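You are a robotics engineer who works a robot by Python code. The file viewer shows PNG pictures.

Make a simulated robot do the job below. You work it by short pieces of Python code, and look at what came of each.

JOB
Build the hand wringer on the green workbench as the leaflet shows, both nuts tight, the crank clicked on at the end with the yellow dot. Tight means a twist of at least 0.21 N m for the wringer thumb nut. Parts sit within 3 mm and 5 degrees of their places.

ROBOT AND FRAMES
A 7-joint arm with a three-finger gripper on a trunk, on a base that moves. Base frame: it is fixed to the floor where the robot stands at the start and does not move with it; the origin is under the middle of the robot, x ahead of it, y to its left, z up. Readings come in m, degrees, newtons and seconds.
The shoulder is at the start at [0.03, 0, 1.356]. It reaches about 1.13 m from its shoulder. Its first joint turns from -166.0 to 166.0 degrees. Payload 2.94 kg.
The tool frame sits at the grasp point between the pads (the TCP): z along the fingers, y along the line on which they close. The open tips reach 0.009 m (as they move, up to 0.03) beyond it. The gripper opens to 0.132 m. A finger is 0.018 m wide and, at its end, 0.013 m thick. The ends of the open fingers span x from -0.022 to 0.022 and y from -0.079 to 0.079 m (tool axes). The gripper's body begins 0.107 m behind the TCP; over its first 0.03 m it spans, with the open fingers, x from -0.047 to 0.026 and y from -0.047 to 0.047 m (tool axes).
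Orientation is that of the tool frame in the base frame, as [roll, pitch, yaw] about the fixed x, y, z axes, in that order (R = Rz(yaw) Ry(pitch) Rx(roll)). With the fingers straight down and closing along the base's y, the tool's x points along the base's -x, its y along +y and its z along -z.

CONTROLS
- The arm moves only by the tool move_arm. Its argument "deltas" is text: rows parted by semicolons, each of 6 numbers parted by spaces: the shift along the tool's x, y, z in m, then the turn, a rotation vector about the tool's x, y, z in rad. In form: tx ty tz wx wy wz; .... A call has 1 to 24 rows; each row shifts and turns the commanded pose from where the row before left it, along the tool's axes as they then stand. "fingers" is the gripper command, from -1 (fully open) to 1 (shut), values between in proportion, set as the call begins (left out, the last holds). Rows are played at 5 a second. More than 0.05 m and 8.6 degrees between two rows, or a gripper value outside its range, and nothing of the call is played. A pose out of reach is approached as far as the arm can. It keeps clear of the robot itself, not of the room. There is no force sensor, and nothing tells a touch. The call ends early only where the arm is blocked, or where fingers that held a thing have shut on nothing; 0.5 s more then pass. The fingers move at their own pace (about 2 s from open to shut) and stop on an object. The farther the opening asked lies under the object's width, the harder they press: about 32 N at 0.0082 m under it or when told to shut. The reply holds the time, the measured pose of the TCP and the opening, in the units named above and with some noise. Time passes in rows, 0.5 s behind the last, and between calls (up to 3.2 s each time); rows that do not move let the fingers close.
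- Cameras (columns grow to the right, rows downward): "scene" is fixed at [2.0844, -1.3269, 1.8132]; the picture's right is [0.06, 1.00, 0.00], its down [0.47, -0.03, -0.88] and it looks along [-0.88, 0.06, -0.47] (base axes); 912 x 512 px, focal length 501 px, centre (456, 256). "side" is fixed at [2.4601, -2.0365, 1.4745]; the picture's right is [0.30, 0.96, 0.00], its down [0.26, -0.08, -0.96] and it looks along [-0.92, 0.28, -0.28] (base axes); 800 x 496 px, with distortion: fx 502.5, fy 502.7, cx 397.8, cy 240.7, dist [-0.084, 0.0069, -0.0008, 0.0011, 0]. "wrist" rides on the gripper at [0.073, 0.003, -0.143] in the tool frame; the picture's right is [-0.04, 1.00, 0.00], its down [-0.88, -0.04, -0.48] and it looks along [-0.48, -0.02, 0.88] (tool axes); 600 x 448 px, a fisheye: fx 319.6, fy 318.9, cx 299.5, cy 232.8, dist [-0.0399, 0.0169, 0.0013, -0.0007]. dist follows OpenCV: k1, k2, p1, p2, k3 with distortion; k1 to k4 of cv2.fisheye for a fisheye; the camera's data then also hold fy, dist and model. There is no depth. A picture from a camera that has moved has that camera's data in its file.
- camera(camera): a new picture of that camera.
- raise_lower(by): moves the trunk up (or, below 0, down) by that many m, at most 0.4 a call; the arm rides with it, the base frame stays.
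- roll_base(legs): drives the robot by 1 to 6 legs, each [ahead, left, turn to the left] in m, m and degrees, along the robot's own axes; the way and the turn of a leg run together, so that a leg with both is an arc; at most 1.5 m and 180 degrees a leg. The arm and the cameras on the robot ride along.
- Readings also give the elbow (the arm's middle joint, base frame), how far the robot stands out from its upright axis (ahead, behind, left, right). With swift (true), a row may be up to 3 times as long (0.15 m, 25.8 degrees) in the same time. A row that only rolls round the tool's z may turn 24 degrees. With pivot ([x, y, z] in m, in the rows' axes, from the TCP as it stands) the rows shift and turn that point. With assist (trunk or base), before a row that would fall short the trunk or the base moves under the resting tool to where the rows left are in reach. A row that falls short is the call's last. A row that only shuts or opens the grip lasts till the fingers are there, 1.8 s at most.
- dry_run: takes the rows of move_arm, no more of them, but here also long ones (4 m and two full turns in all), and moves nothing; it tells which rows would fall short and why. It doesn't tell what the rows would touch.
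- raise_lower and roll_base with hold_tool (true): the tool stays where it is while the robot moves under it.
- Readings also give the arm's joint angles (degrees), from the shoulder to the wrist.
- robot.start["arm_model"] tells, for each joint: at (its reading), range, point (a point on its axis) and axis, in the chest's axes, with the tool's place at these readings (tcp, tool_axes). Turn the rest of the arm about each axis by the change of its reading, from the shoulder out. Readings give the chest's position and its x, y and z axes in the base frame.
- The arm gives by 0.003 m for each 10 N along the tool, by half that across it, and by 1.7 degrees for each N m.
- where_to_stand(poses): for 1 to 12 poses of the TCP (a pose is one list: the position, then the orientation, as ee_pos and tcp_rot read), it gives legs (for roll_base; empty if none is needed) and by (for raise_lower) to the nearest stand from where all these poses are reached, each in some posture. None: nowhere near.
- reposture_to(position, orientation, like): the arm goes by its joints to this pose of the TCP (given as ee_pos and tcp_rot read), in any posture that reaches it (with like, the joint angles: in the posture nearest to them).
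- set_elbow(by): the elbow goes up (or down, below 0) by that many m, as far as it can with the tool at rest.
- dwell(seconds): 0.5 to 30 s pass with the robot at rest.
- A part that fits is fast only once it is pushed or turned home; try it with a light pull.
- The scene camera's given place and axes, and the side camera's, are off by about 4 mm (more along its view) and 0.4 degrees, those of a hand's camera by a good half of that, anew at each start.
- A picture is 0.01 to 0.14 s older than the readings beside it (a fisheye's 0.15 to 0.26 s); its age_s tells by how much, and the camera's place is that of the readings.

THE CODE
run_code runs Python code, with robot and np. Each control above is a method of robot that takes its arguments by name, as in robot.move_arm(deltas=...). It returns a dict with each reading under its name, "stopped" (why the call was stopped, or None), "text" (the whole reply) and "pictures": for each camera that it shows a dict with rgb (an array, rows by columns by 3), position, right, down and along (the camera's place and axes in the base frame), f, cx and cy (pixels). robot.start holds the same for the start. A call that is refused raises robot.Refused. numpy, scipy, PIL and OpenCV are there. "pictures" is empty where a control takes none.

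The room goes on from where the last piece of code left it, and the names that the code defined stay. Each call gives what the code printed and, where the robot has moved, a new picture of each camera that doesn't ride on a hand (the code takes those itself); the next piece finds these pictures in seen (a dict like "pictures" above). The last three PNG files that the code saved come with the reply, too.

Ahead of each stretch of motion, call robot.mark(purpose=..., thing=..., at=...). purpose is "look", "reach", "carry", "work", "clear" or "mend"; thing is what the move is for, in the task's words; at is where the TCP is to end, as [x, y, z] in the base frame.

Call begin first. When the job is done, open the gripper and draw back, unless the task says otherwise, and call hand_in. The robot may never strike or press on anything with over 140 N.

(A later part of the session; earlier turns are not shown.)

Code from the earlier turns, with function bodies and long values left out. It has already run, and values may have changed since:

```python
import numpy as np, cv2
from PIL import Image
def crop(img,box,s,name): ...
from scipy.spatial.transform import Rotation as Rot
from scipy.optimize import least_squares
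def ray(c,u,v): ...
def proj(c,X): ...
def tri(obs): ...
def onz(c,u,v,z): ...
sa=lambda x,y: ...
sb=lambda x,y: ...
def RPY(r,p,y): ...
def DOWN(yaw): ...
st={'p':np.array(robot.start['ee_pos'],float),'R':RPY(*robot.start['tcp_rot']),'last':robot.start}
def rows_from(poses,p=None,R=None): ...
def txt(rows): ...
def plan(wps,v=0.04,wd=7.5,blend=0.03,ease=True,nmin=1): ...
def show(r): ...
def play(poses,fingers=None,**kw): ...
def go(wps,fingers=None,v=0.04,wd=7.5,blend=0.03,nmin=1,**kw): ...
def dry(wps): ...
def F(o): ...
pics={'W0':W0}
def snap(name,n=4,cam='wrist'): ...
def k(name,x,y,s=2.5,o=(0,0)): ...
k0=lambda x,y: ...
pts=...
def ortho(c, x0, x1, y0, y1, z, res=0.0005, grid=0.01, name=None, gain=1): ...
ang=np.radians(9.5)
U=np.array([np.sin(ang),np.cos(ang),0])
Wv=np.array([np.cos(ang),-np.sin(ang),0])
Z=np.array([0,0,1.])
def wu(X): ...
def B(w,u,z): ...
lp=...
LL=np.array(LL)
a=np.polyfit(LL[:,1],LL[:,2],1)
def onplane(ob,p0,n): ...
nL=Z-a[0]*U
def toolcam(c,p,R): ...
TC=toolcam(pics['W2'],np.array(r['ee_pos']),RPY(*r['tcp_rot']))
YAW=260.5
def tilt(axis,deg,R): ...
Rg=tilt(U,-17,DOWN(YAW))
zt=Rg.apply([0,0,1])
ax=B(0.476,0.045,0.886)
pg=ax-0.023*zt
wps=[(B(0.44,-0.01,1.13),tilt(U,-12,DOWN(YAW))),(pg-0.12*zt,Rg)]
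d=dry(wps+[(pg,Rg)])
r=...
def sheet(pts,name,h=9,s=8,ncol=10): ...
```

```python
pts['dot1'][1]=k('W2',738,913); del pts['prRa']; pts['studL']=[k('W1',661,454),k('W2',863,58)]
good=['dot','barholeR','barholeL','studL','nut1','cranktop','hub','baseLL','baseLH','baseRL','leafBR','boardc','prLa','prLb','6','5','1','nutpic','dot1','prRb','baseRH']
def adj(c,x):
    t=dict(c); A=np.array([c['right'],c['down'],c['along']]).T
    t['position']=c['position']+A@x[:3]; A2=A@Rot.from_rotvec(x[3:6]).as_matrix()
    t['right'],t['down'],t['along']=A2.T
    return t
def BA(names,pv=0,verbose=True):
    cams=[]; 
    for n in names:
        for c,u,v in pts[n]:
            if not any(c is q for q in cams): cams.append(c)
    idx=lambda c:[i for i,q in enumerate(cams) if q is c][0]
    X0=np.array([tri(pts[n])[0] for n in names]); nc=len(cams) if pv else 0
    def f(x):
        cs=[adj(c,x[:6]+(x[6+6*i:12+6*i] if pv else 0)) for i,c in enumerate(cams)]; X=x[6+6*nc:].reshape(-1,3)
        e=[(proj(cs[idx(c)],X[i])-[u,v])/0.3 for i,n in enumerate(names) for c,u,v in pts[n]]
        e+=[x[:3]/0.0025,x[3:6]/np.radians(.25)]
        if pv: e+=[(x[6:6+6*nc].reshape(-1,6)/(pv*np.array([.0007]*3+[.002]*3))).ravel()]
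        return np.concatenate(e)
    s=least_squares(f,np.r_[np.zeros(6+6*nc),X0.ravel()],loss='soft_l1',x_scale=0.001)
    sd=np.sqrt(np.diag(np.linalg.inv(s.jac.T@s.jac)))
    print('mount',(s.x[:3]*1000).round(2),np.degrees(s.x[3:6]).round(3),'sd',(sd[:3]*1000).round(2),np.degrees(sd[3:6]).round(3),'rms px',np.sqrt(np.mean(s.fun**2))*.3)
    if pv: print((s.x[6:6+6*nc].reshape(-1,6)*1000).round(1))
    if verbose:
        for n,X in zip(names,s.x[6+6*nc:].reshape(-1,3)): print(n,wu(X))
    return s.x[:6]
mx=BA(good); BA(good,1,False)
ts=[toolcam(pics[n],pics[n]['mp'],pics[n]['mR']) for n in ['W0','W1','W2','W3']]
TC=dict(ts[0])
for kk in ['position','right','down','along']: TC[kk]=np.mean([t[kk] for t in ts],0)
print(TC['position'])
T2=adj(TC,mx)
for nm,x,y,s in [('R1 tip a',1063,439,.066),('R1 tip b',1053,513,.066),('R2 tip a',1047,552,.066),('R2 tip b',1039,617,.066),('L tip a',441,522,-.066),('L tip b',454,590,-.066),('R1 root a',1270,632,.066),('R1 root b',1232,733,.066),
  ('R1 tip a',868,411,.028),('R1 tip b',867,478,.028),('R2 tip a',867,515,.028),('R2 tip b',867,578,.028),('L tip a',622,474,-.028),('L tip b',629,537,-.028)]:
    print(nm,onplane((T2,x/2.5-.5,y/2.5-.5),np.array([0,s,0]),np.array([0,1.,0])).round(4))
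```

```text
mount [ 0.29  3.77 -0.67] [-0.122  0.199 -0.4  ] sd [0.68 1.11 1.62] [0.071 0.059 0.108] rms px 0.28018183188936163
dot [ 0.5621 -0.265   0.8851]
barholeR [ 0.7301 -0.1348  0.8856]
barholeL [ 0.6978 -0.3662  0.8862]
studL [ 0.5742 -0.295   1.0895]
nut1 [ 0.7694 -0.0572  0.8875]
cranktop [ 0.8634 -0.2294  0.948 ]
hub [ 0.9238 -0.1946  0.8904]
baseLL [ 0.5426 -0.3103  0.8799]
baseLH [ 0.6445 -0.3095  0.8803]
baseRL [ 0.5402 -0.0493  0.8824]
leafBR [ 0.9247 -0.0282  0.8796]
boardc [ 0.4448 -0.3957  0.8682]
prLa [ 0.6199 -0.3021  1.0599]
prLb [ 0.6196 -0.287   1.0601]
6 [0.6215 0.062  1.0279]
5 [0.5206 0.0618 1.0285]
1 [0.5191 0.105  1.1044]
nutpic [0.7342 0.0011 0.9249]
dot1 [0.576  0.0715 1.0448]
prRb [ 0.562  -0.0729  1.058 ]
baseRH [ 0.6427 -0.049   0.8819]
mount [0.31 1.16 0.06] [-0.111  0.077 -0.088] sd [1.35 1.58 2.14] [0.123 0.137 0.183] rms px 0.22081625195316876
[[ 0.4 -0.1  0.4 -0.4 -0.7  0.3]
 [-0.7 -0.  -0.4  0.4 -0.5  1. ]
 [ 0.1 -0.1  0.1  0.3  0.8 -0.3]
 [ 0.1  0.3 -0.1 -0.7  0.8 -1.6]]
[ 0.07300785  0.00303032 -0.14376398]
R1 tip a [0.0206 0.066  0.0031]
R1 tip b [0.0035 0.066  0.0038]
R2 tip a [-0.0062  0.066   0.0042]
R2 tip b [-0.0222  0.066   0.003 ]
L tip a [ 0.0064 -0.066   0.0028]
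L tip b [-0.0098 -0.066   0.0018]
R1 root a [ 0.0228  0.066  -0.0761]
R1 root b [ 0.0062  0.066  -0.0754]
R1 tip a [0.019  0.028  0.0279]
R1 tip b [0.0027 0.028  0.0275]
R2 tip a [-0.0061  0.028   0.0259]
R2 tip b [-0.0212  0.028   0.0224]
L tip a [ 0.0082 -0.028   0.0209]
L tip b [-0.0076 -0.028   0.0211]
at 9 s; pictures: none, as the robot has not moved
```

```python
fing=[(1063,439,.066,.0215,0),(1053,513,.066,.0045,0),(1047,552,.066,-.0045,0),(1039,617,.066,-.0215,0),(441,522,-.066,.0085,0),(454,590,-.066,-.0085,0),(1270,632,.066,.0215,1),(1232,733,.066,.0045,1),
 (868,411,.028,.0215,2),(867,478,.028,.0045,2),(867,515,.028,-.0045,2),(867,578,.028,-.0215,2),(622,474,-.028,.0085,2),(629,537,-.028,-.0085,2)]
def BA(names,pv=0.5,verbose=True):
    cams=[]
    for n in names:
        for c,u,v in pts[n]:
            if not any(c is q for q in cams): cams.append(c)
    idx=lambda c:[i for i,q in enumerate(cams) if q is c][0]
    X0=np.array([tri(pts[n])[0] for n in names]); nc=len(cams)
    ob=[[(i,u,v) for i,n in enumerate(names) for c,u,v in pts[n] if c is q] for q in cams]; ob=[np.array(o) for o in ob]
    fa=np.array(fing)
    def f(x):
        X=x[10+6*nc:].reshape(-1,3); e=[]
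        for i,c in enumerate(cams):
            e.append(((proj(adj(c,x[:6]+x[10+6*i:16+6*i]),X[ob[i][:,0].astype(int)])-ob[i][:,1:])/0.3).ravel())
        FP=np.stack([fa[:,3],fa[:,2]+np.sign(fa[:,2])*x[9],x[6:9][fa[:,4].astype(int)]],1)
        e.append(((proj(adj(TC,x[:6]),FP)-(fa[:,:2]/2.5-.5))/1.0).ravel())
        e+=[x[:3]/0.0025,x[3:6]/np.radians(.25),[x[9]/0.0005],(x[10:10+6*nc].reshape(-1,6)/(pv*np.array([.0007]*3+[.002]*3))).ravel()]
        return np.concatenate(e)
    s=least_squares(f,np.r_[np.zeros(6),.007,-.072,.028,0,np.zeros(6*nc),X0.ravel()],loss='soft_l1',x_scale=0.001)
    sd=np.sqrt(np.diag(np.linalg.inv(s.jac.T@s.jac)))
    print('mount',(s.x[:3]*1000).round(2),np.degrees(s.x[3:6]).round(3),'sd',(sd[:3]*1000).round(2),np.degrees(sd[3:6]).round(3),'fing',s.x[6:10].round(4),'rms',np.sqrt(np.mean(s.fun**2)))
    out={n:X for n,X in zip(names,s.x[10+6*nc:].reshape(-1,3))}
    if verbose:
        print((s.x[10:10+6*nc].reshape(-1,6)*1000).round(1))
        for n,X in out.items(): print(n,wu(X))
    return s.x[:6],out
mx,PX=BA(good)
def C(n): return adj(pics[n],mx)
def K(name,x,y,s=2.5,o=(0,0)): return (C(name),o[0]+x/s-.5,o[1]+y/s-.5)
def tcp(n):
    c=pics[n]; A=np.array([c['right'],c['down'],c['along']]).T; T=np.array([TC['right'],TC['down'],TC['along']]).T
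    R=Rot.from_matrix(A)*Rot.from_matrix(T).inv(); return c['position']-R.apply(TC['position']),R
def cyl(obs,w0,u0):
    def f(x):
        p=B(x[0],u0,x[1]); d=U+x[2]*Wv; e=[]
        for ob in obs:
            o,dd=ray(*ob); n=np.cross(d,dd); n/=np.linalg.norm(n); e.append(abs((o-p)@n)-x[3])
        return e
    s=least_squares(f,[w0,0.89,0,0.021]); return s.x.round(4),(s.fun*1000).round(1)
print(cyl([K('W3',662,100),K('W3',789,100),K('W3',676,330),K('W3',797,330),K('W3',692,590),K('W3',800,590),K('W2',896,562),K('W2',967,572),K('W2',879,660),K('W2',944,690),K('W2',907,820)],0.476,0.04))
print(cyl([K('W2',967,45),K('W2',1050,50),K('W2',927,380),K('W2',1007,390),K('W1',712,157),K('W1',775,99),K('W1',970,390),K('W1',1026,345),(C('W0'),270+300/4-.5,180+204/4-.5),(C('W0'),270+300/4-.5,180+314/4-.5)],0.476,-0.26))
print('ends top',wu(onz(*K('W3',726,81),0.912)),wu(onz(*K('W3',750,625),0.912)), 'axle end',wu(onz(*K('W3',751,662),0.896)))
print('leaf edge',[wu(onplane(K('W3',x,y),B(0.507,0,0),Wv)) for x,y in [(664,205),(560,385),(440,620),(320,960)]])
for n in ['W1','W2','W3']: p,R=tcp(n); print(n,(p-pics[n]['tp']).round(4),np.degrees((R*pics[n]['tR'].inv()).as_rotvec()).round(2))
crop(pics['W3']['rgb'],(240,0,380,290),4.5,'a.png')
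```

```text
mount [0.46 1.9  1.42] [ 0.015  0.145 -0.037] sd [0.39 1.28 2.12] [0.09  0.091 0.119] fing [ 0.0055 -0.0711  0.0274  0.0002] rms 0.8919886537677383
[[ 0.2 -0.1  0.1  0.  -0.2 -0.2]
 [-0.2 -0.1 -0.2  0.4 -1.1  0.4]
 [-0.  -0.   0.1 -0.2  0.7 -0. ]
 [-0.   0.2 -0.1 -0.5  0.  -0.8]]
dot [ 0.5608 -0.2663  0.8823]
barholeR [ 0.7295 -0.1372  0.8825]
barholeL [ 0.6956 -0.3684  0.8832]
studL [ 0.5733 -0.2962  1.0863]
nut1 [ 0.7693 -0.0599  0.8841]
cranktop [ 0.8639 -0.2324  0.9427]
hub [ 0.9229 -0.1982  0.8868]
baseLL [ 0.5408 -0.3115  0.8774]
baseLH [ 0.643  -0.3115  0.877 ]
baseRL [ 0.5403 -0.0508  0.8795]
leafBR [ 0.9249 -0.0319  0.8759]
boardc [ 0.4424 -0.3961  0.8664]
prLa [ 0.619  -0.3036  1.0564]
prLb [ 0.6188 -0.2885  1.0566]
6 [0.6226 0.0602 1.0249]
5 [0.5217 0.0607 1.0254]
1 [0.5209 0.1042 1.1013]
nutpic [ 0.7345 -0.0015  0.9216]
dot1 [0.5772 0.07   1.0417]
prRb [ 0.5623 -0.0744  1.0551]
baseRH [ 0.6427 -0.051   0.8788]
(array([ 0.4756,  0.893 , -0.0039,  0.0216]), array([-0.6,  0.3, -0.6,  0.2,  1. , -0.7,  0.5, -1.8, -0.3,  1.4,  0.6]))
(array([ 0.4762,  0.8914, -0.004 ,  0.0213]), array([ 0.2, -0.6,  0.3,  0.4,  0.2,  1.2, -1. , -1. ,  0. ,  0.3]))
ends top [ 0.4686 -0.066   0.912 ] [0.4688 0.1317 0.912 ] axle end [0.4744 0.1604 0.896 ]
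leaf edge [array([ 0.507 , -0.0246,  0.8768]), array([0.507 , 0.0249, 0.9629]), array([0.507 , 0.0635, 1.0342]), array([0.507 , 0.1092, 1.1085])]
W1 [-0.0016  0.0023  0.0028] [-0.16 -0.01 -0.13]
W2 [-0.0005 -0.0007  0.0029] [-0.33 -0.11 -0.29]
W3 [-0.0034 -0.002   0.0014] [-0.03 -0.23  0.17]
at 9 s; pictures: a.png
```

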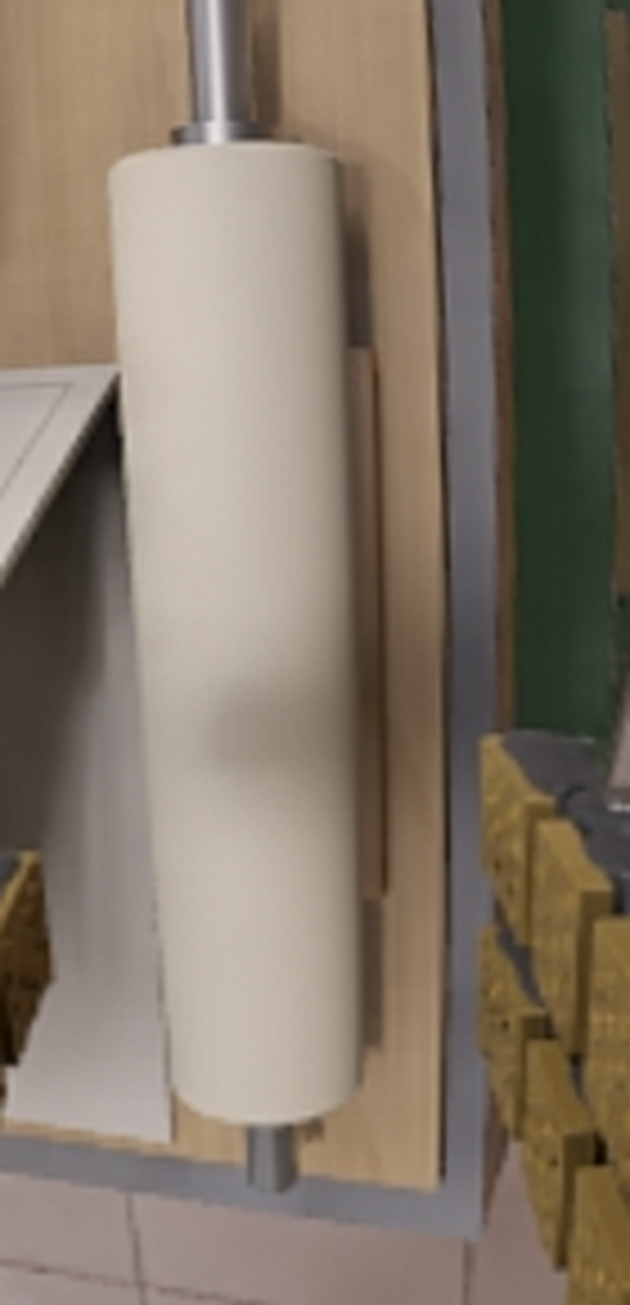

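```python
def upd(n):
    p,R=tcp(n); st['off']=p-pics[n]['tp']; st['dR']=R*pics[n]['tR'].inv()
    print(n,'tcp',wu(p),'off',(wu(st['off'])*1000).round(1),'dR(w,u,z)',wu(np.degrees(st['dR'].as_rotvec())).round(2)); return p,R
upd('W3')
pg=B(0.4752,0.043,0.891)-0.022*zt
r=go([(pg-st['off'],Rg)],v=0.025)
c=snap('W4'); upd('W4'); crop(c['rgb'],(0,0,600,448),2.5,'a.png')
def grip(f,n=1): return play([(st['p'],st['R'])]*n,fingers=f)
if not r['stopped'] and np.linalg.norm(tcp('W4')[0]-pg)<0.003:
    r=grip(1.0)
    c=snap('W5'); upd('W5'); crop(c['rgb'],(0,0,600,448),2.5,'b.png')
```

```text
W3 tcp [0.4311 0.0424 1.0242] off [-3.  -2.6  1.4] dR(w,u,z) [ 0.   -0.24  0.17]
t 10.9 pos [0.4723, -0.0339, 0.9119] rot [-162.8, 0.0, -99.3] open 0.0559 J [3.4, -9.5, 96.6, 74.0, -45.8, 2.4, -38.5] stopped None
   err mm [-0.6 -1.   1.3] deg [-0.03 -0.2   0.2 ]
W4 tcp [0.4695 0.0446 0.9115] off [-2.3 -1.   0.9] dR(w,u,z) [-0.06 -0.01  0.18]
t 12.2 pos [0.471, -0.0337, 0.9131] rot [-163.4, 0.1, -99.4] open 0.0439 J [3.4, -8.0, 94.4, 75.4, -48.0, 2.2, -36.2] stopped None
   err mm [-1.9 -0.8  2.5] deg [0.16 0.38 0.1 ]
W5 tcp [0.4682 0.045  0.9116] off [-3.6 -0.6  1. ] dR(w,u,z) [-0.    0.47 -0.03]
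at 12 s; pictures: scene, side, a.png, b.png
```

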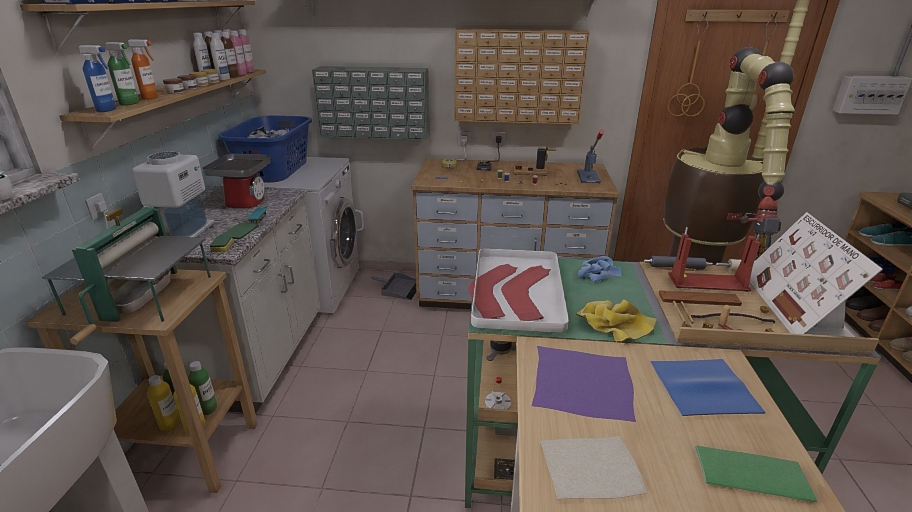

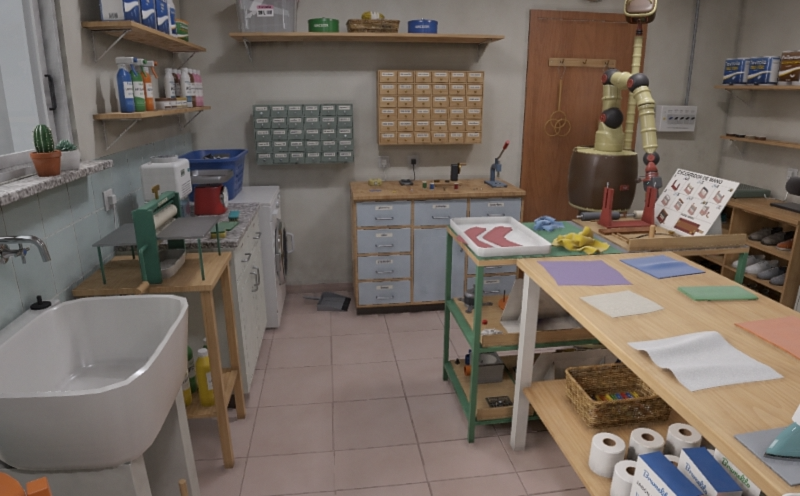

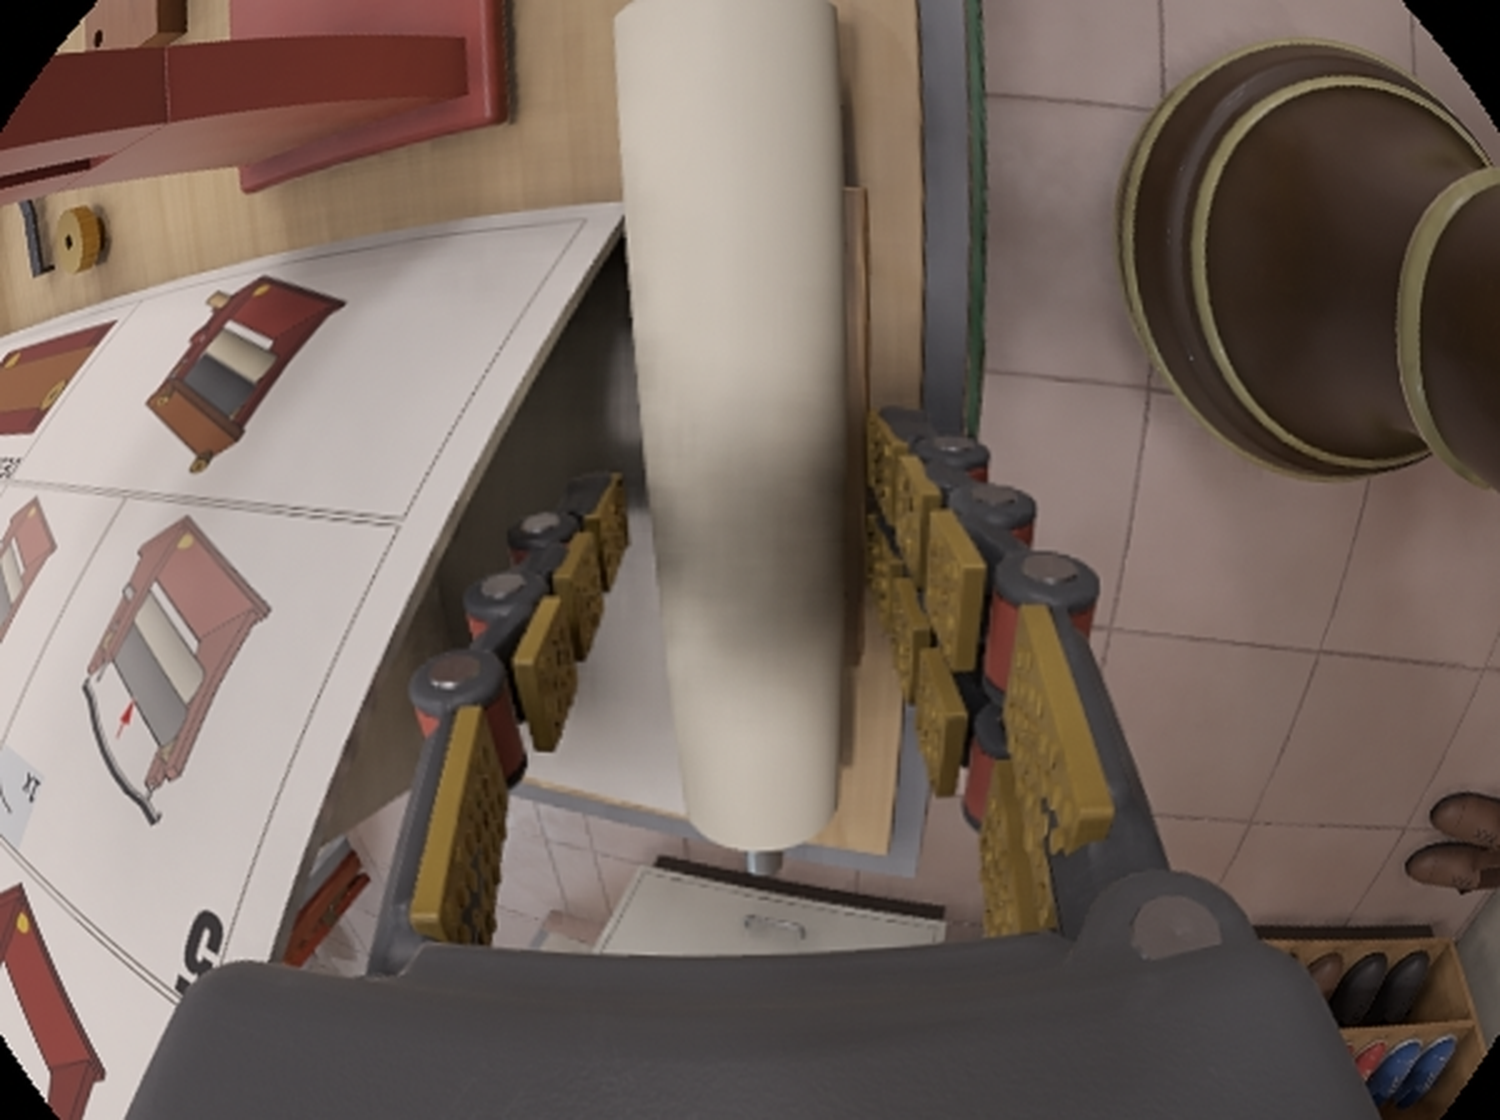

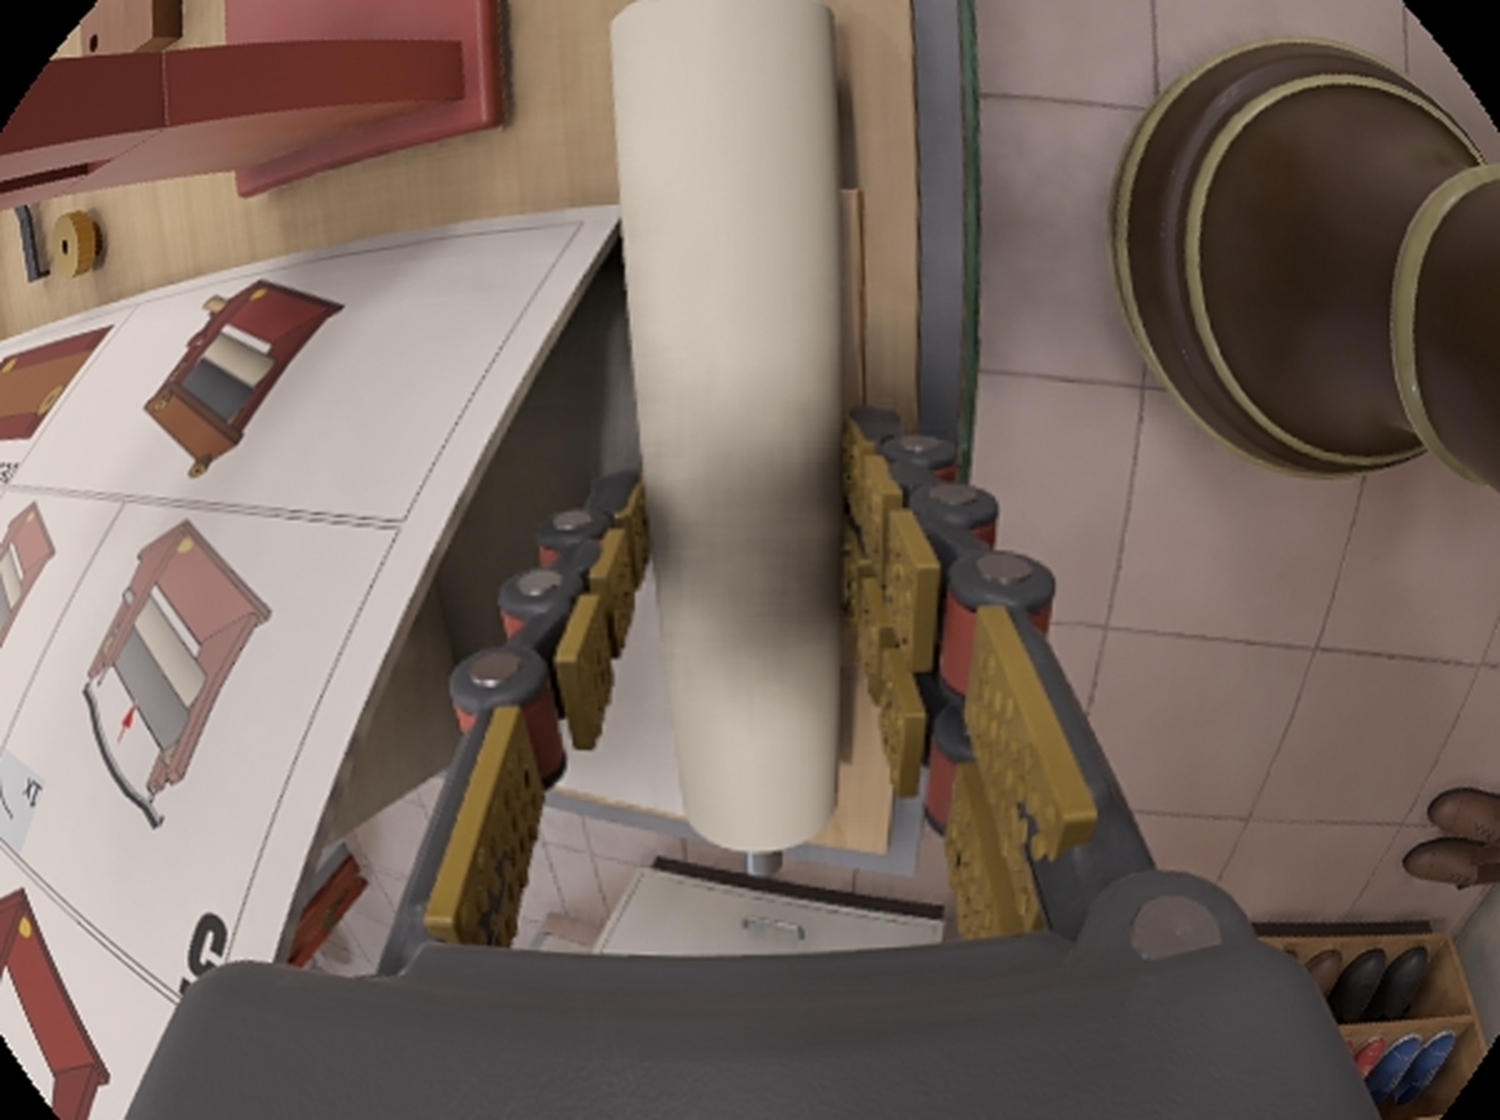

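```python
WC,UC=0.5915,-0.1815
robot.mark(purpose='carry',thing='white lower roller',at=list(B(WC,UC+0.012,0.98)))
p0=st['p'].copy()
r=go([(p0-0.05*zt,Rg)],v=0.02)
c=snap('W6'); crop(c['rgb'],(0,0,600,448),2.5,'a.png')
dif=np.abs(pics['W6']['rgb'][325:345,290:320].astype(float)-pics['W5']['rgb'][325:345,290:320]).mean(); print(dif)
if r['opening']>0.042 and not r['stopped']:
    o=np.array([-0.0005,-0.0007,0.002])
    r=go([(B(0.445,0.02,1.05),tilt(U,-9,DOWN(YAW))),(B(0.47,UC+0.012,1.14),DOWN(YAW)),(B(WC,UC+0.012,1.135)-o,DOWN(YAW))],v=0.033,blend=0.06)
    c=snap('W7'); upd('W7'); crop(c['rgb'],(0,0,600,448),2.5,'b.png')
```

```text
t 13.5 pos [0.4587, -0.0299, 0.9588] rot [-162.9, 0.2, -99.5] open 0.0439 J [3.1, -13.7, 88.1, 86.8, -47.2, 2.3, -36.7] stopped None
   err mm [0.3 0.6 0.4] deg [ 0.18 -0.13 -0.  ]
6.870555555555556
t 18.6 pos [0.5549, -0.264, 1.134] rot [-179.8, -0.1, -99.3] open 0.0439 J [26.8, 40.5, -11.8, 112.9, 0.1, 37.9, -107.6] stopped None
   err mm [-1.   0.1  1. ] deg [-0.13 -0.18  0.2 ]
W7 tcp [ 0.5918 -0.1667  1.1342] off [-0.1  2.   1.2] dR(w,u,z) [-0.12 -0.29  0.3 ]
at 19 s; pictures: scene, side, a.png, b.png
```

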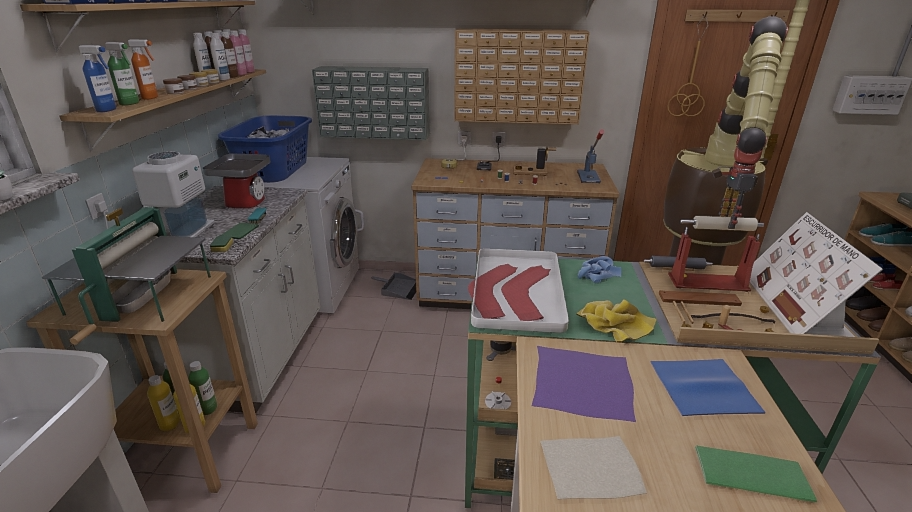

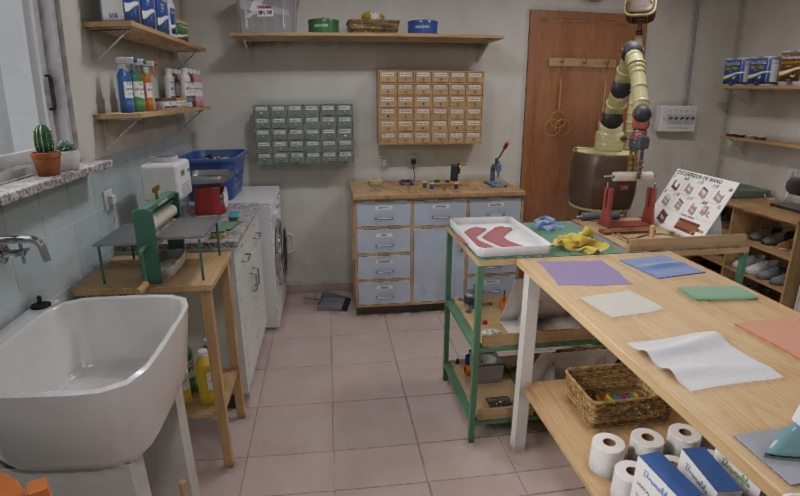

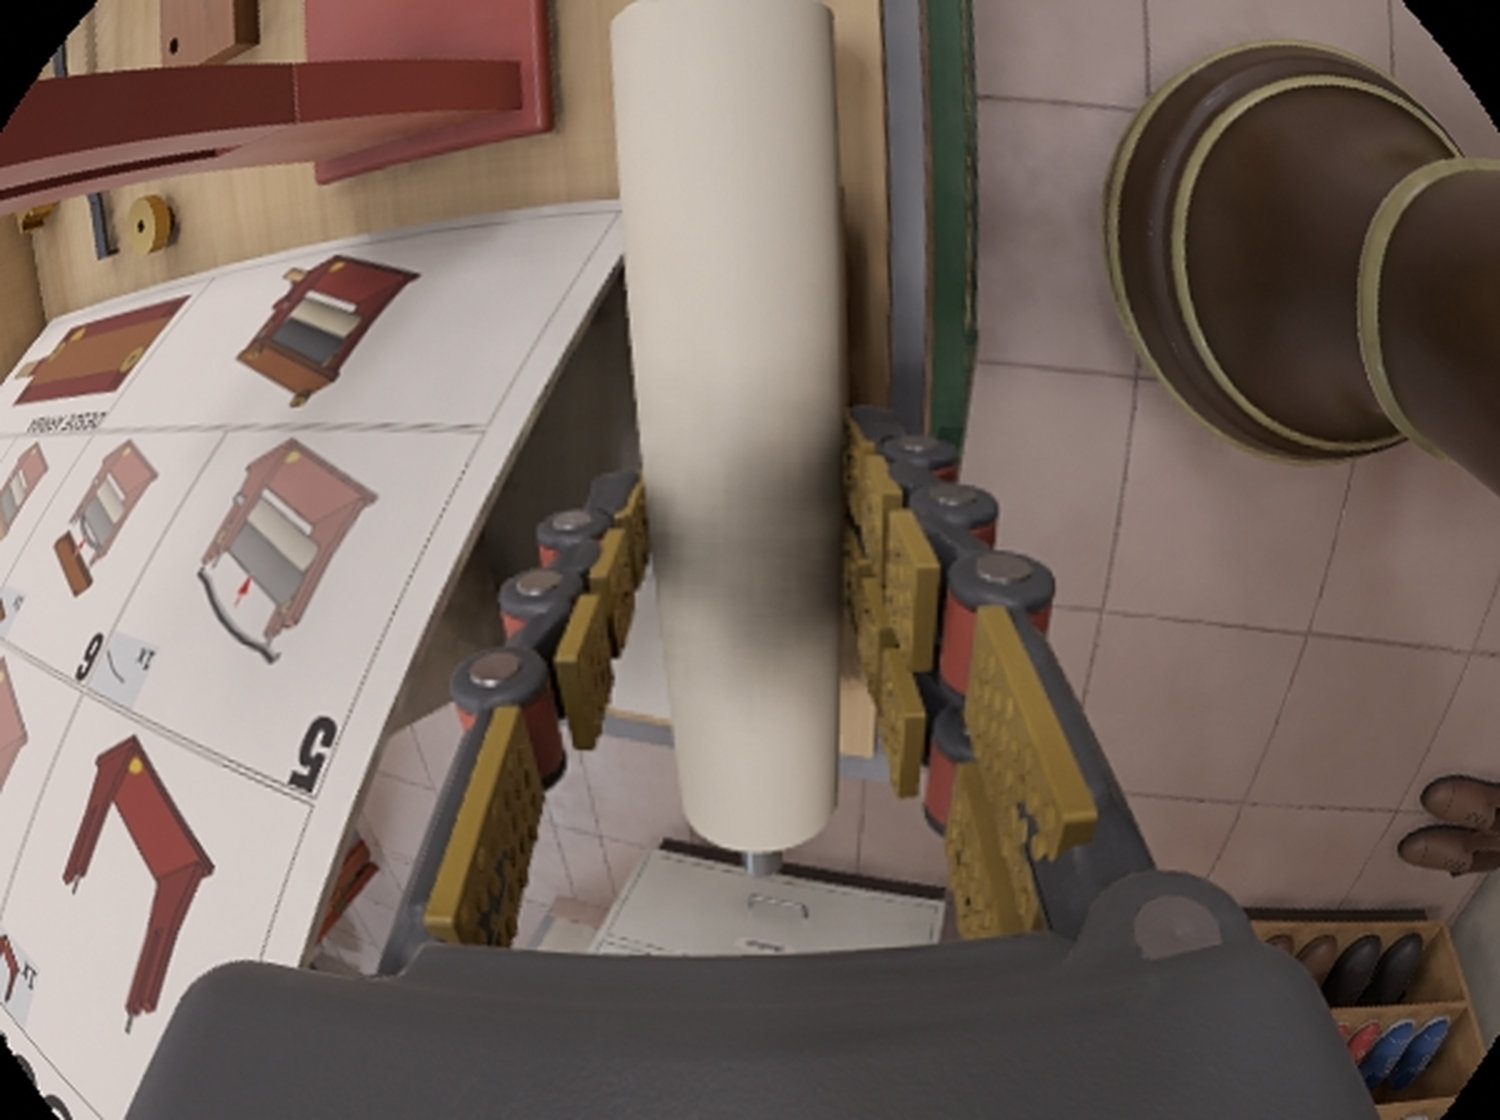

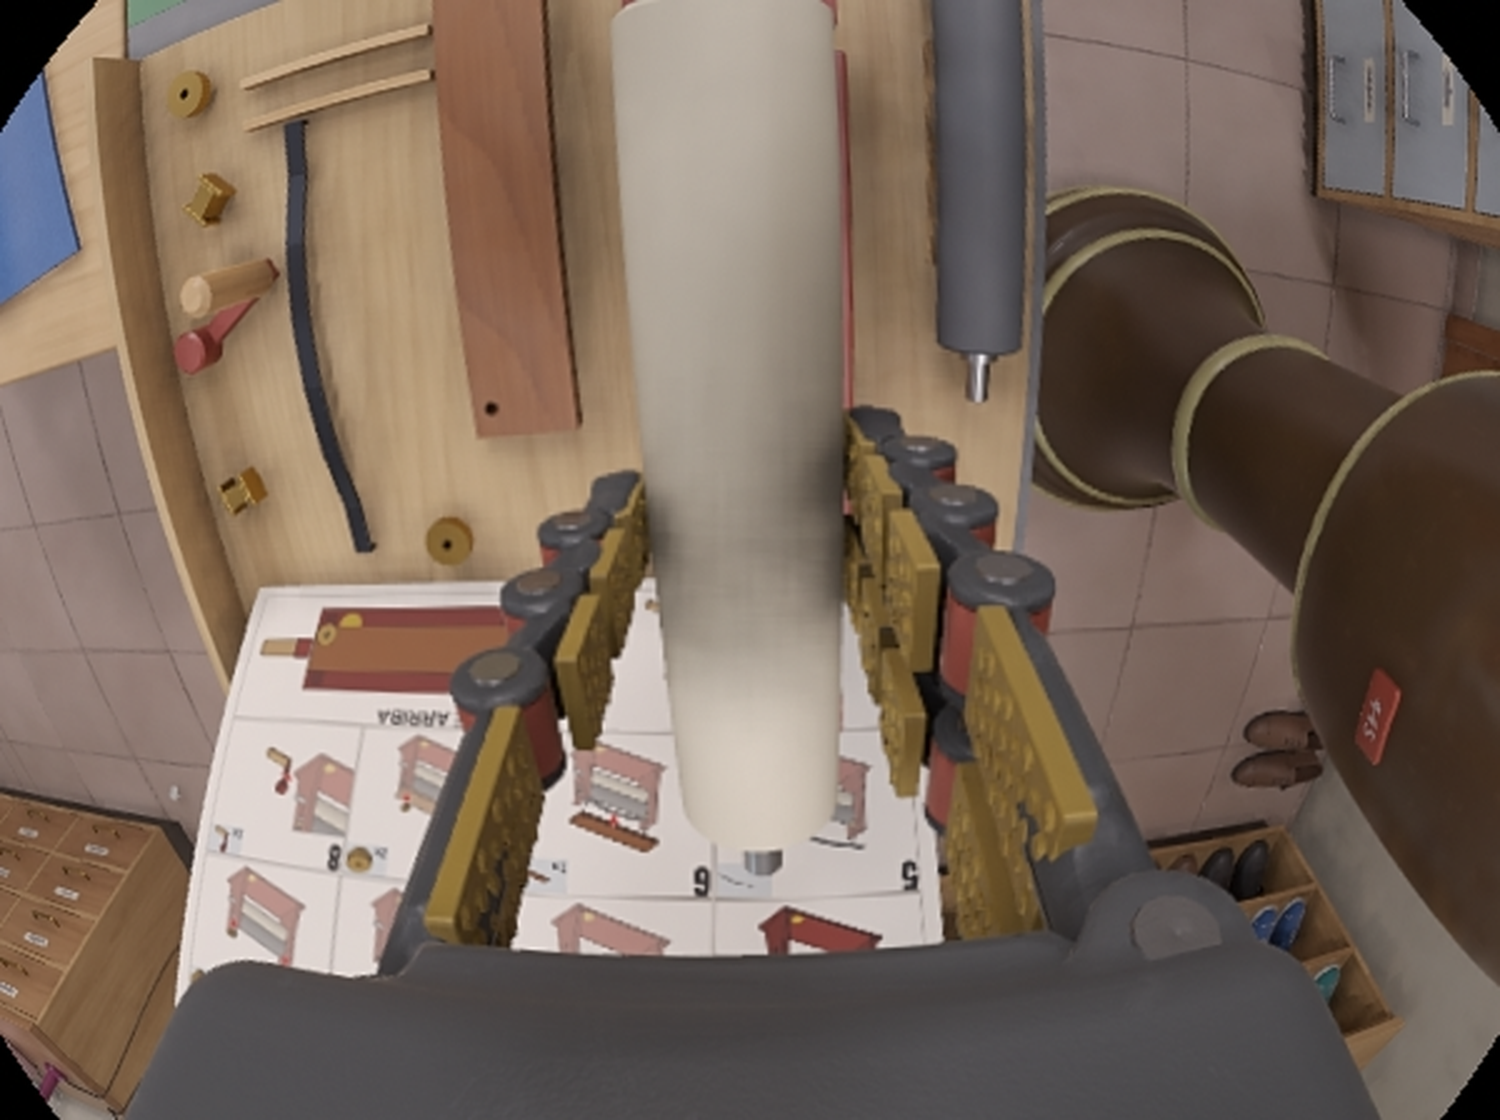

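```python
pts['barholeR']+=[k('W4',98,38),k('W6',174,45),k('W7',491,408)]
pts['nut1']+=[k('W4',69,242),k('W6',141,227),k('W7',447,545)]
pts['nutpic']+=[k('W4',53,395),k('W6',131,359)]
pts['hub'].append(k('W7',190,353)); pts['cranktop'].append(k('W7',196,296)); pts['leafBR'].append(k('W7',259,588))
pts['6']+=[k('W6',88,657),k('W7',702,882)]; pts['5']+=[k('W6',314,753),k('W7',910,876)]; pts['dot1']+=[k('W6',135,766),k('W7',799,917)]
pts['nut2']=[k('W2',235,52),k('W7',185,94)]
pts['dot9']=[k('W3',404,252),k('W4',262,290),k('W6',337,265)]
pts['dot5']=[k('W3',387,393),k('W4',186,541),k('W6',292,458)]
good+=['nut2','dot9','dot5']
mx,PX=BA(good)
crop(pics['W2']['rgb'],(265,5,365,65),12,'a.png')
crop(pics['W2']['rgb'],(250,200,340,315),10,'b.png')
im=np.hstack([pics['W1']['rgb'][145:220,220:295],pics['W1']['rgb'][280:355,380:455]])
crop(im,(0,0,150,75),10,'c.png')
```

```text
mount [0.39 2.03 1.57] [ 0.049  0.169 -0.04 ] sd [0.39 1.25 2.02] [0.083 0.09  0.12 ] fing [ 0.0055 -0.0712  0.0273  0.0001] rms 0.9258495215912359
[[ 0.1 -0.1  0.2 -0.  -0.4 -0.2]
 [-0.2 -0.  -0.2  0.  -1.4  0.4]
 [-0.2  0.   0.3 -0.3  0.3 -0.6]
 [-0.   0.1  0.1 -1.3  0.1 -1. ]
 [-0.1  0.1  0.  -0.4  0.4 -0. ]
 [ 0.1  0.2 -0.3  0.3 -0.4 -0.4]
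 [ 0.3 -0.7 -0.2  2.5  0.5  3.8]]
dot [ 0.5611 -0.2662  0.8815]
barholeR [ 0.7297 -0.1371  0.882 ]
barholeL [ 0.696  -0.3683  0.8824]
studL [ 0.5736 -0.296   1.0857]
nut1 [ 0.7699 -0.0593  0.8838]
cranktop [ 0.866  -0.2316  0.9403]
hub [ 0.924  -0.1974  0.8858]
baseLL [ 0.5409 -0.3114  0.8768]
baseLH [ 0.6435 -0.3113  0.8761]
baseRL [ 0.5405 -0.0504  0.8789]
leafBR [ 0.9259 -0.0314  0.875 ]
boardc [ 0.4425 -0.3961  0.8659]
prLa [ 0.6195 -0.3034  1.0557]
prLb [ 0.6192 -0.2883  1.056 ]
6 [0.6229 0.0602 1.0244]
5 [0.522  0.0614 1.0248]
1 [0.521  0.1047 1.101 ]
nutpic [ 7.350e-01 -9.000e-04  9.209e-01]
dot1 [0.5772 0.0702 1.0412]
prRb [ 0.5626 -0.0741  1.0548]
baseRH [ 0.643  -0.0506  0.8782]
nut2 [ 0.9058 -0.3552  0.8816]
dot9 [ 0.6286 -0.0172  0.8865]
dot5 [0.5768 0.0267 0.9643]
at 19 s; pictures: a.png, b.png, c.png
```

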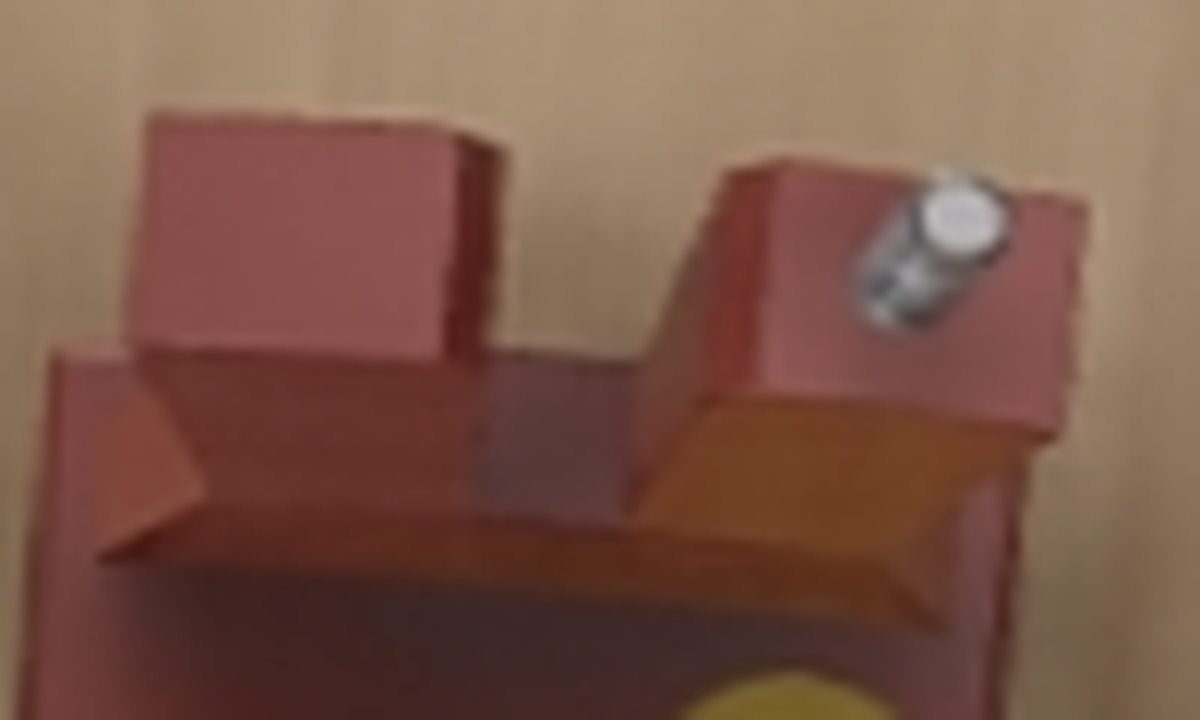

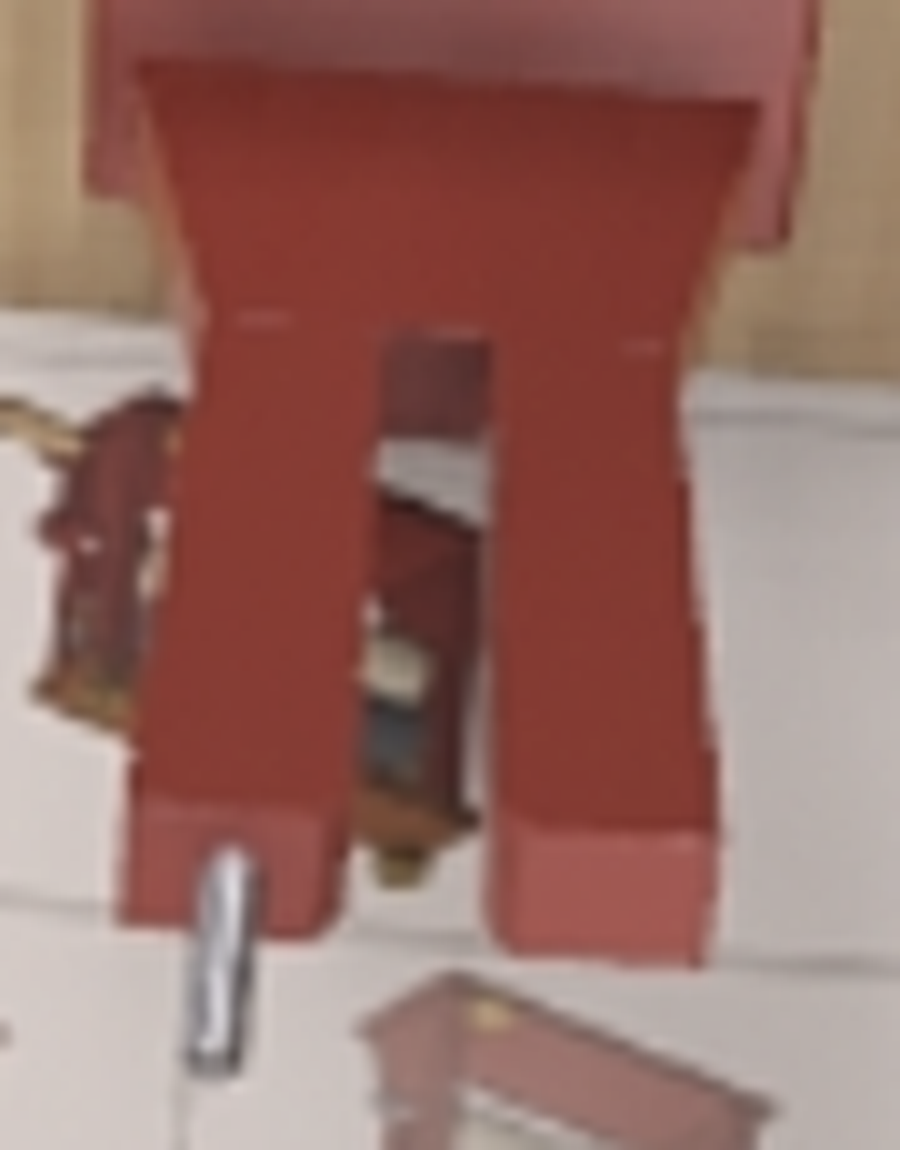

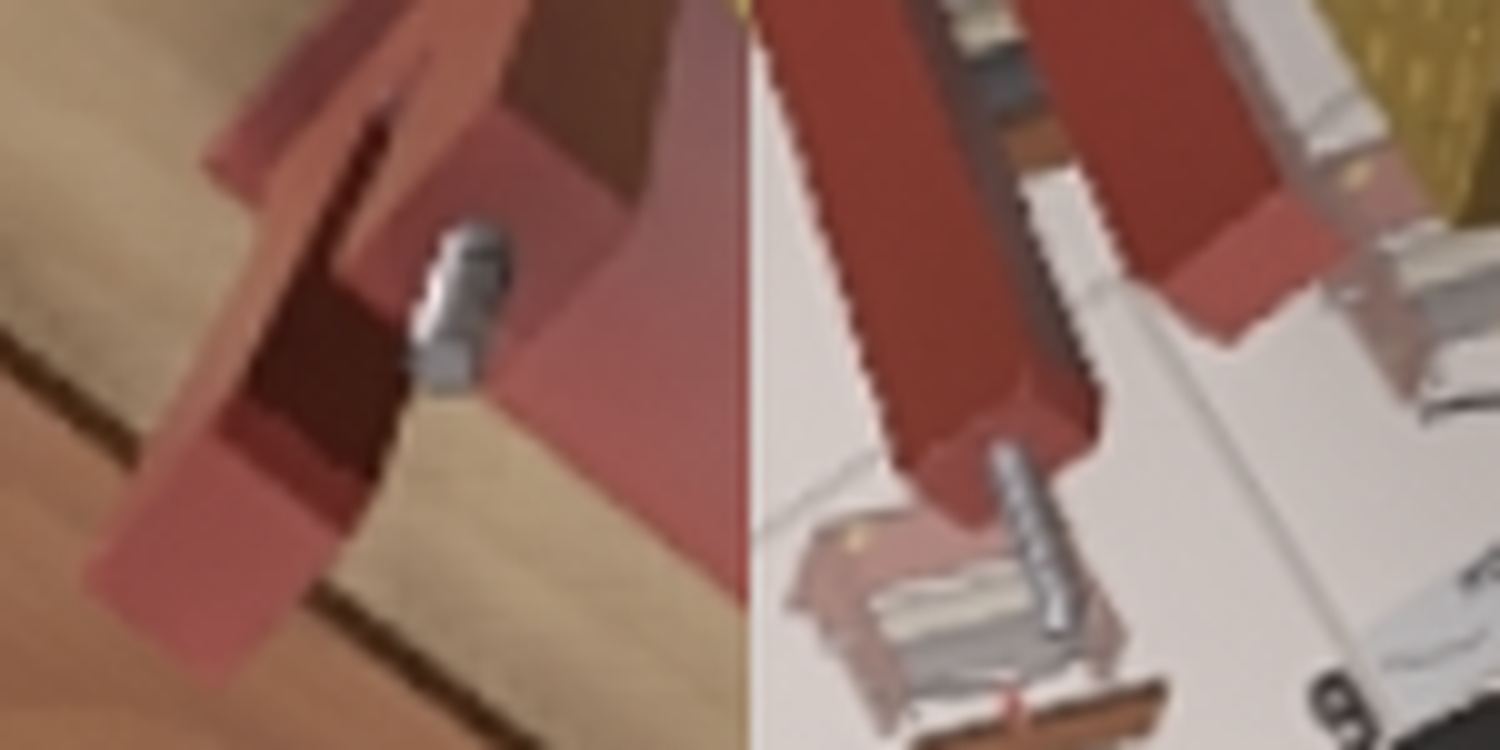

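```python
a2=lambda x,y:k('W2',x,y,12,(265,5)); b2=lambda x,y:k('W2',x,y,10,(250,200)); a1=lambda x,y:k('W1',x,y,10,(220,145)); b1=lambda x,y:k('W1',x-750,y,10,(380,280))
# (wkind,wsign,ukind,usign,zkind)
FO=[(a2(148,112),'a',1,'o',-1,'t'),(a2(128,345),'a',1,'i',-1,'t'),(a2(457,128),'c',1,'o',-1,'t'),(a2(443,364),'c',1,'i',-1,'t'),(a2(779,158),'c',-1,'o',-1,'t'),(a2(756,393),'c',-1,'i',-1,'t'),(a2(1092,200),'a',-1,'o',-1,'t'),(a2(1063,435),'a',-1,'i',-1,'t'),
(a2(472,515),'s',1,'i',-1,'b'),(a2(622,528),'s',-1,'i',-1,'b'),(a2(963,217),'p',-1,'m',-1,'p'),
(b2(128,797),'a',1,'i',1,'t'),(b2(116,924),'a',1,'o',1,'t'),(b2(719,833),'a',-1,'i',1,'t'),(b2(710,966),'a',-1,'o',1,'t'),(b2(384,330),'s',1,'i',1,'b'),(b2(493,337),'s',-1,'i',1,'b'),(b2(213,1060),'p',1,'m',1,'p'),
(a1(80,585),'a',1,'o',-1,'t'),(a1(218,692),'a',1,'i',-1,'t'),(a1(215,432),'c',1,'o',-1,'t'),(a1(350,538),'c',1,'i',-1,'t'),(a1(498,102),'a',-1,'o',-1,'t'),(a1(637,213),'a',-1,'i',-1,'t'),(a1(444,368),'p',-1,'m',-1,'p'),
(b1(902,474),'a',1,'i',1,'t'),(b1(967,534),'a',1,'o',1,'t'),(b1(1285,186),'a',-1,'i',1,'t'),(b1(1355,243),'a',-1,'o',1,'t'),(b1(1229,348),'c',-1,'o',1,'t'),(b1(1064,635),'p',1,'m',1,'p'),
(k('W3',137,106),'a',-1,'i',1,'t'),(k('W4',167,123),'a',-1,'o',1,'b'),(k('W4',164,49),'a',-1,'i',1,'b'),(k('W6',297,122),'a',-1,'o',1,'b'),(k('W6',295,64),'a',-1,'i',1,'b'),(k('W3',400,139),'a',-1,'o',1,'b'),(k('W3',397,94),'a',-1,'i',1,'b')]
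def fpt(x,wk,ws,uk,us,zk):
    w_={'a':x[3],'c':x[4],'s':x[5],'p':x[6],'0':0}[wk]*ws; u_={'i':x[7],'o':x[8],'m':(x[7]+x[8])/2,'0':0}[uk]*us; z_={'t':x[9],'b':x[10],'p':x[11]}[zk]
    return B(x[0]+w_*np.cos(x[2])-u_*np.sin(x[2]),x[1]+u_*np.cos(x[2])+w_*np.sin(x[2]),z_)
def ffit():
    f=lambda x:np.concatenate([proj(adj(o[0][0],mx),fpt(x,*o[1:]))-o[0][1:] for o in FO])
    s=least_squares(f,[.5915,-.1815,0,.029,.01,.007,.018,.107,.122,1.055,.95,1.085],x_scale=.001); return s.x,s.fun
FX,e=ffit(); print(dict(zip('w u yaw a c s p i o top bot stud'.split(),FX.round(4)))); print(e.round(1))
T2=adj(TC,mx)
crop(pics['W7']['rgb'][np.r_[0:30,310:360]],(235,0,350,80),12,'a.png')
for n in ['W3','W7']:
    print(n)
tk=lambda x,y:(T2,x/2.5-.5,y/2.5-.5)
def cylT(obs,rad):
    def f(x):
        p=np.array([0,x[0],x[1]]); d=np.array([1,x[2],x[3]]); e=[]
        for ob in obs:
            o,dd=ray(*ob); n=np.cross(d,dd); n/=np.linalg.norm(n); e.append(abs((o-p)@n)-rad)
        return e
    s=least_squares(f,[0,0.02,0,0]); return s.x.round(4),(s.fun*1000).round(1)
def edge(img,p,d,h=4):
    g=cv2.GaussianBlur(img.astype(np.float32),(0,0),0.6); t=np.arange(-h,h+.01,.1); d=np.array(d,float); d/=np.linalg.norm(d); n=np.array([-d[1],d[0]])
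    v=np.mean([cv2.remap(g,(p[0]+t*d[0]+j*n[0]).astype(np.float32)[None],(p[1]+t*d[1]+j*n[1]).astype(np.float32)[None],cv2.INTER_CUBIC)[0] for j in (-1,0,1)],0)
    gr=np.linalg.norm(v[10:]-v[:-10],axis=1); i=np.argmax(gr); return np.array(p)+t[i+5]*d
ob=[(T2,*edge(pics['W7']['rgb'],(x/2.5,y/2.5),(1,0))) for x,y in [(613,40),(833,30),(620,180),(838,180),(633,350),(842,350),(668,680),(839,680),(680,780),(837,780)]]
print(cylT(ob,0.022))
sc=snap('S1',8,'scene'); crop(sc['rgb'],(665,205,785,265),12,'b.png')
sd_=snap('D1',8,'side'); crop(sd_['rgb'],(590,160,680,210),14,'c.png')
```

```text
{'w': np.float64(0.5907), 'u': np.float64(-0.181), 'yaw': np.float64(0.0013), 'a': np.float64(0.0284), 'c': np.float64(0.0097), 's': np.float64(0.0065), 'p': np.float64(0.0175), 'i': np.float64(0.1072), 'o': np.float64(0.1228), 'top': np.float64(1.0558), 'bot': np.float64(0.9582), 'stud': np.float64(1.0844)}
[-0.2  0.7 -0.3  0.5  0.   0.9 -0.6  0.4 -0.2  1.  -0.1  0.5 -0.7  0.9
 -0.2  0.3 -0.2  0.3 -0.   0.3 -0.4  0.7 -0.6  0.7  0.4  0.7  0.4  1.3
 -0.7  0.5  0.3  0.4  0.1  0.5 -0.1  1.4 -0.6 -1.1 -0.5 -1.  -1.1 -1.2
 -0.5 -0.6 -0.6 -1.4  0.1 -0.4 -0.2 -1.1 -0.8  0.3  0.2 -0.2 -0.3 -0.5
 -0.5  0.2 -0.6 -0.4  0.1 -0.5 -1.1  1.2  0.3 -0.6 -0.1 -1.   0.3 -1.
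 -0.3 -1.6 -0.1  0.8 -0.1  0.8]
W3
W7
(array([-0.0002,  0.0211,  0.0017, -0.0094]), array([-0.1, -1.1,  0.2,  0.8, -0.1,  0.6, -0.1, -0.2,  0.1, -0.2]))
at 19 s; pictures: a.png, b.png, c.png
```

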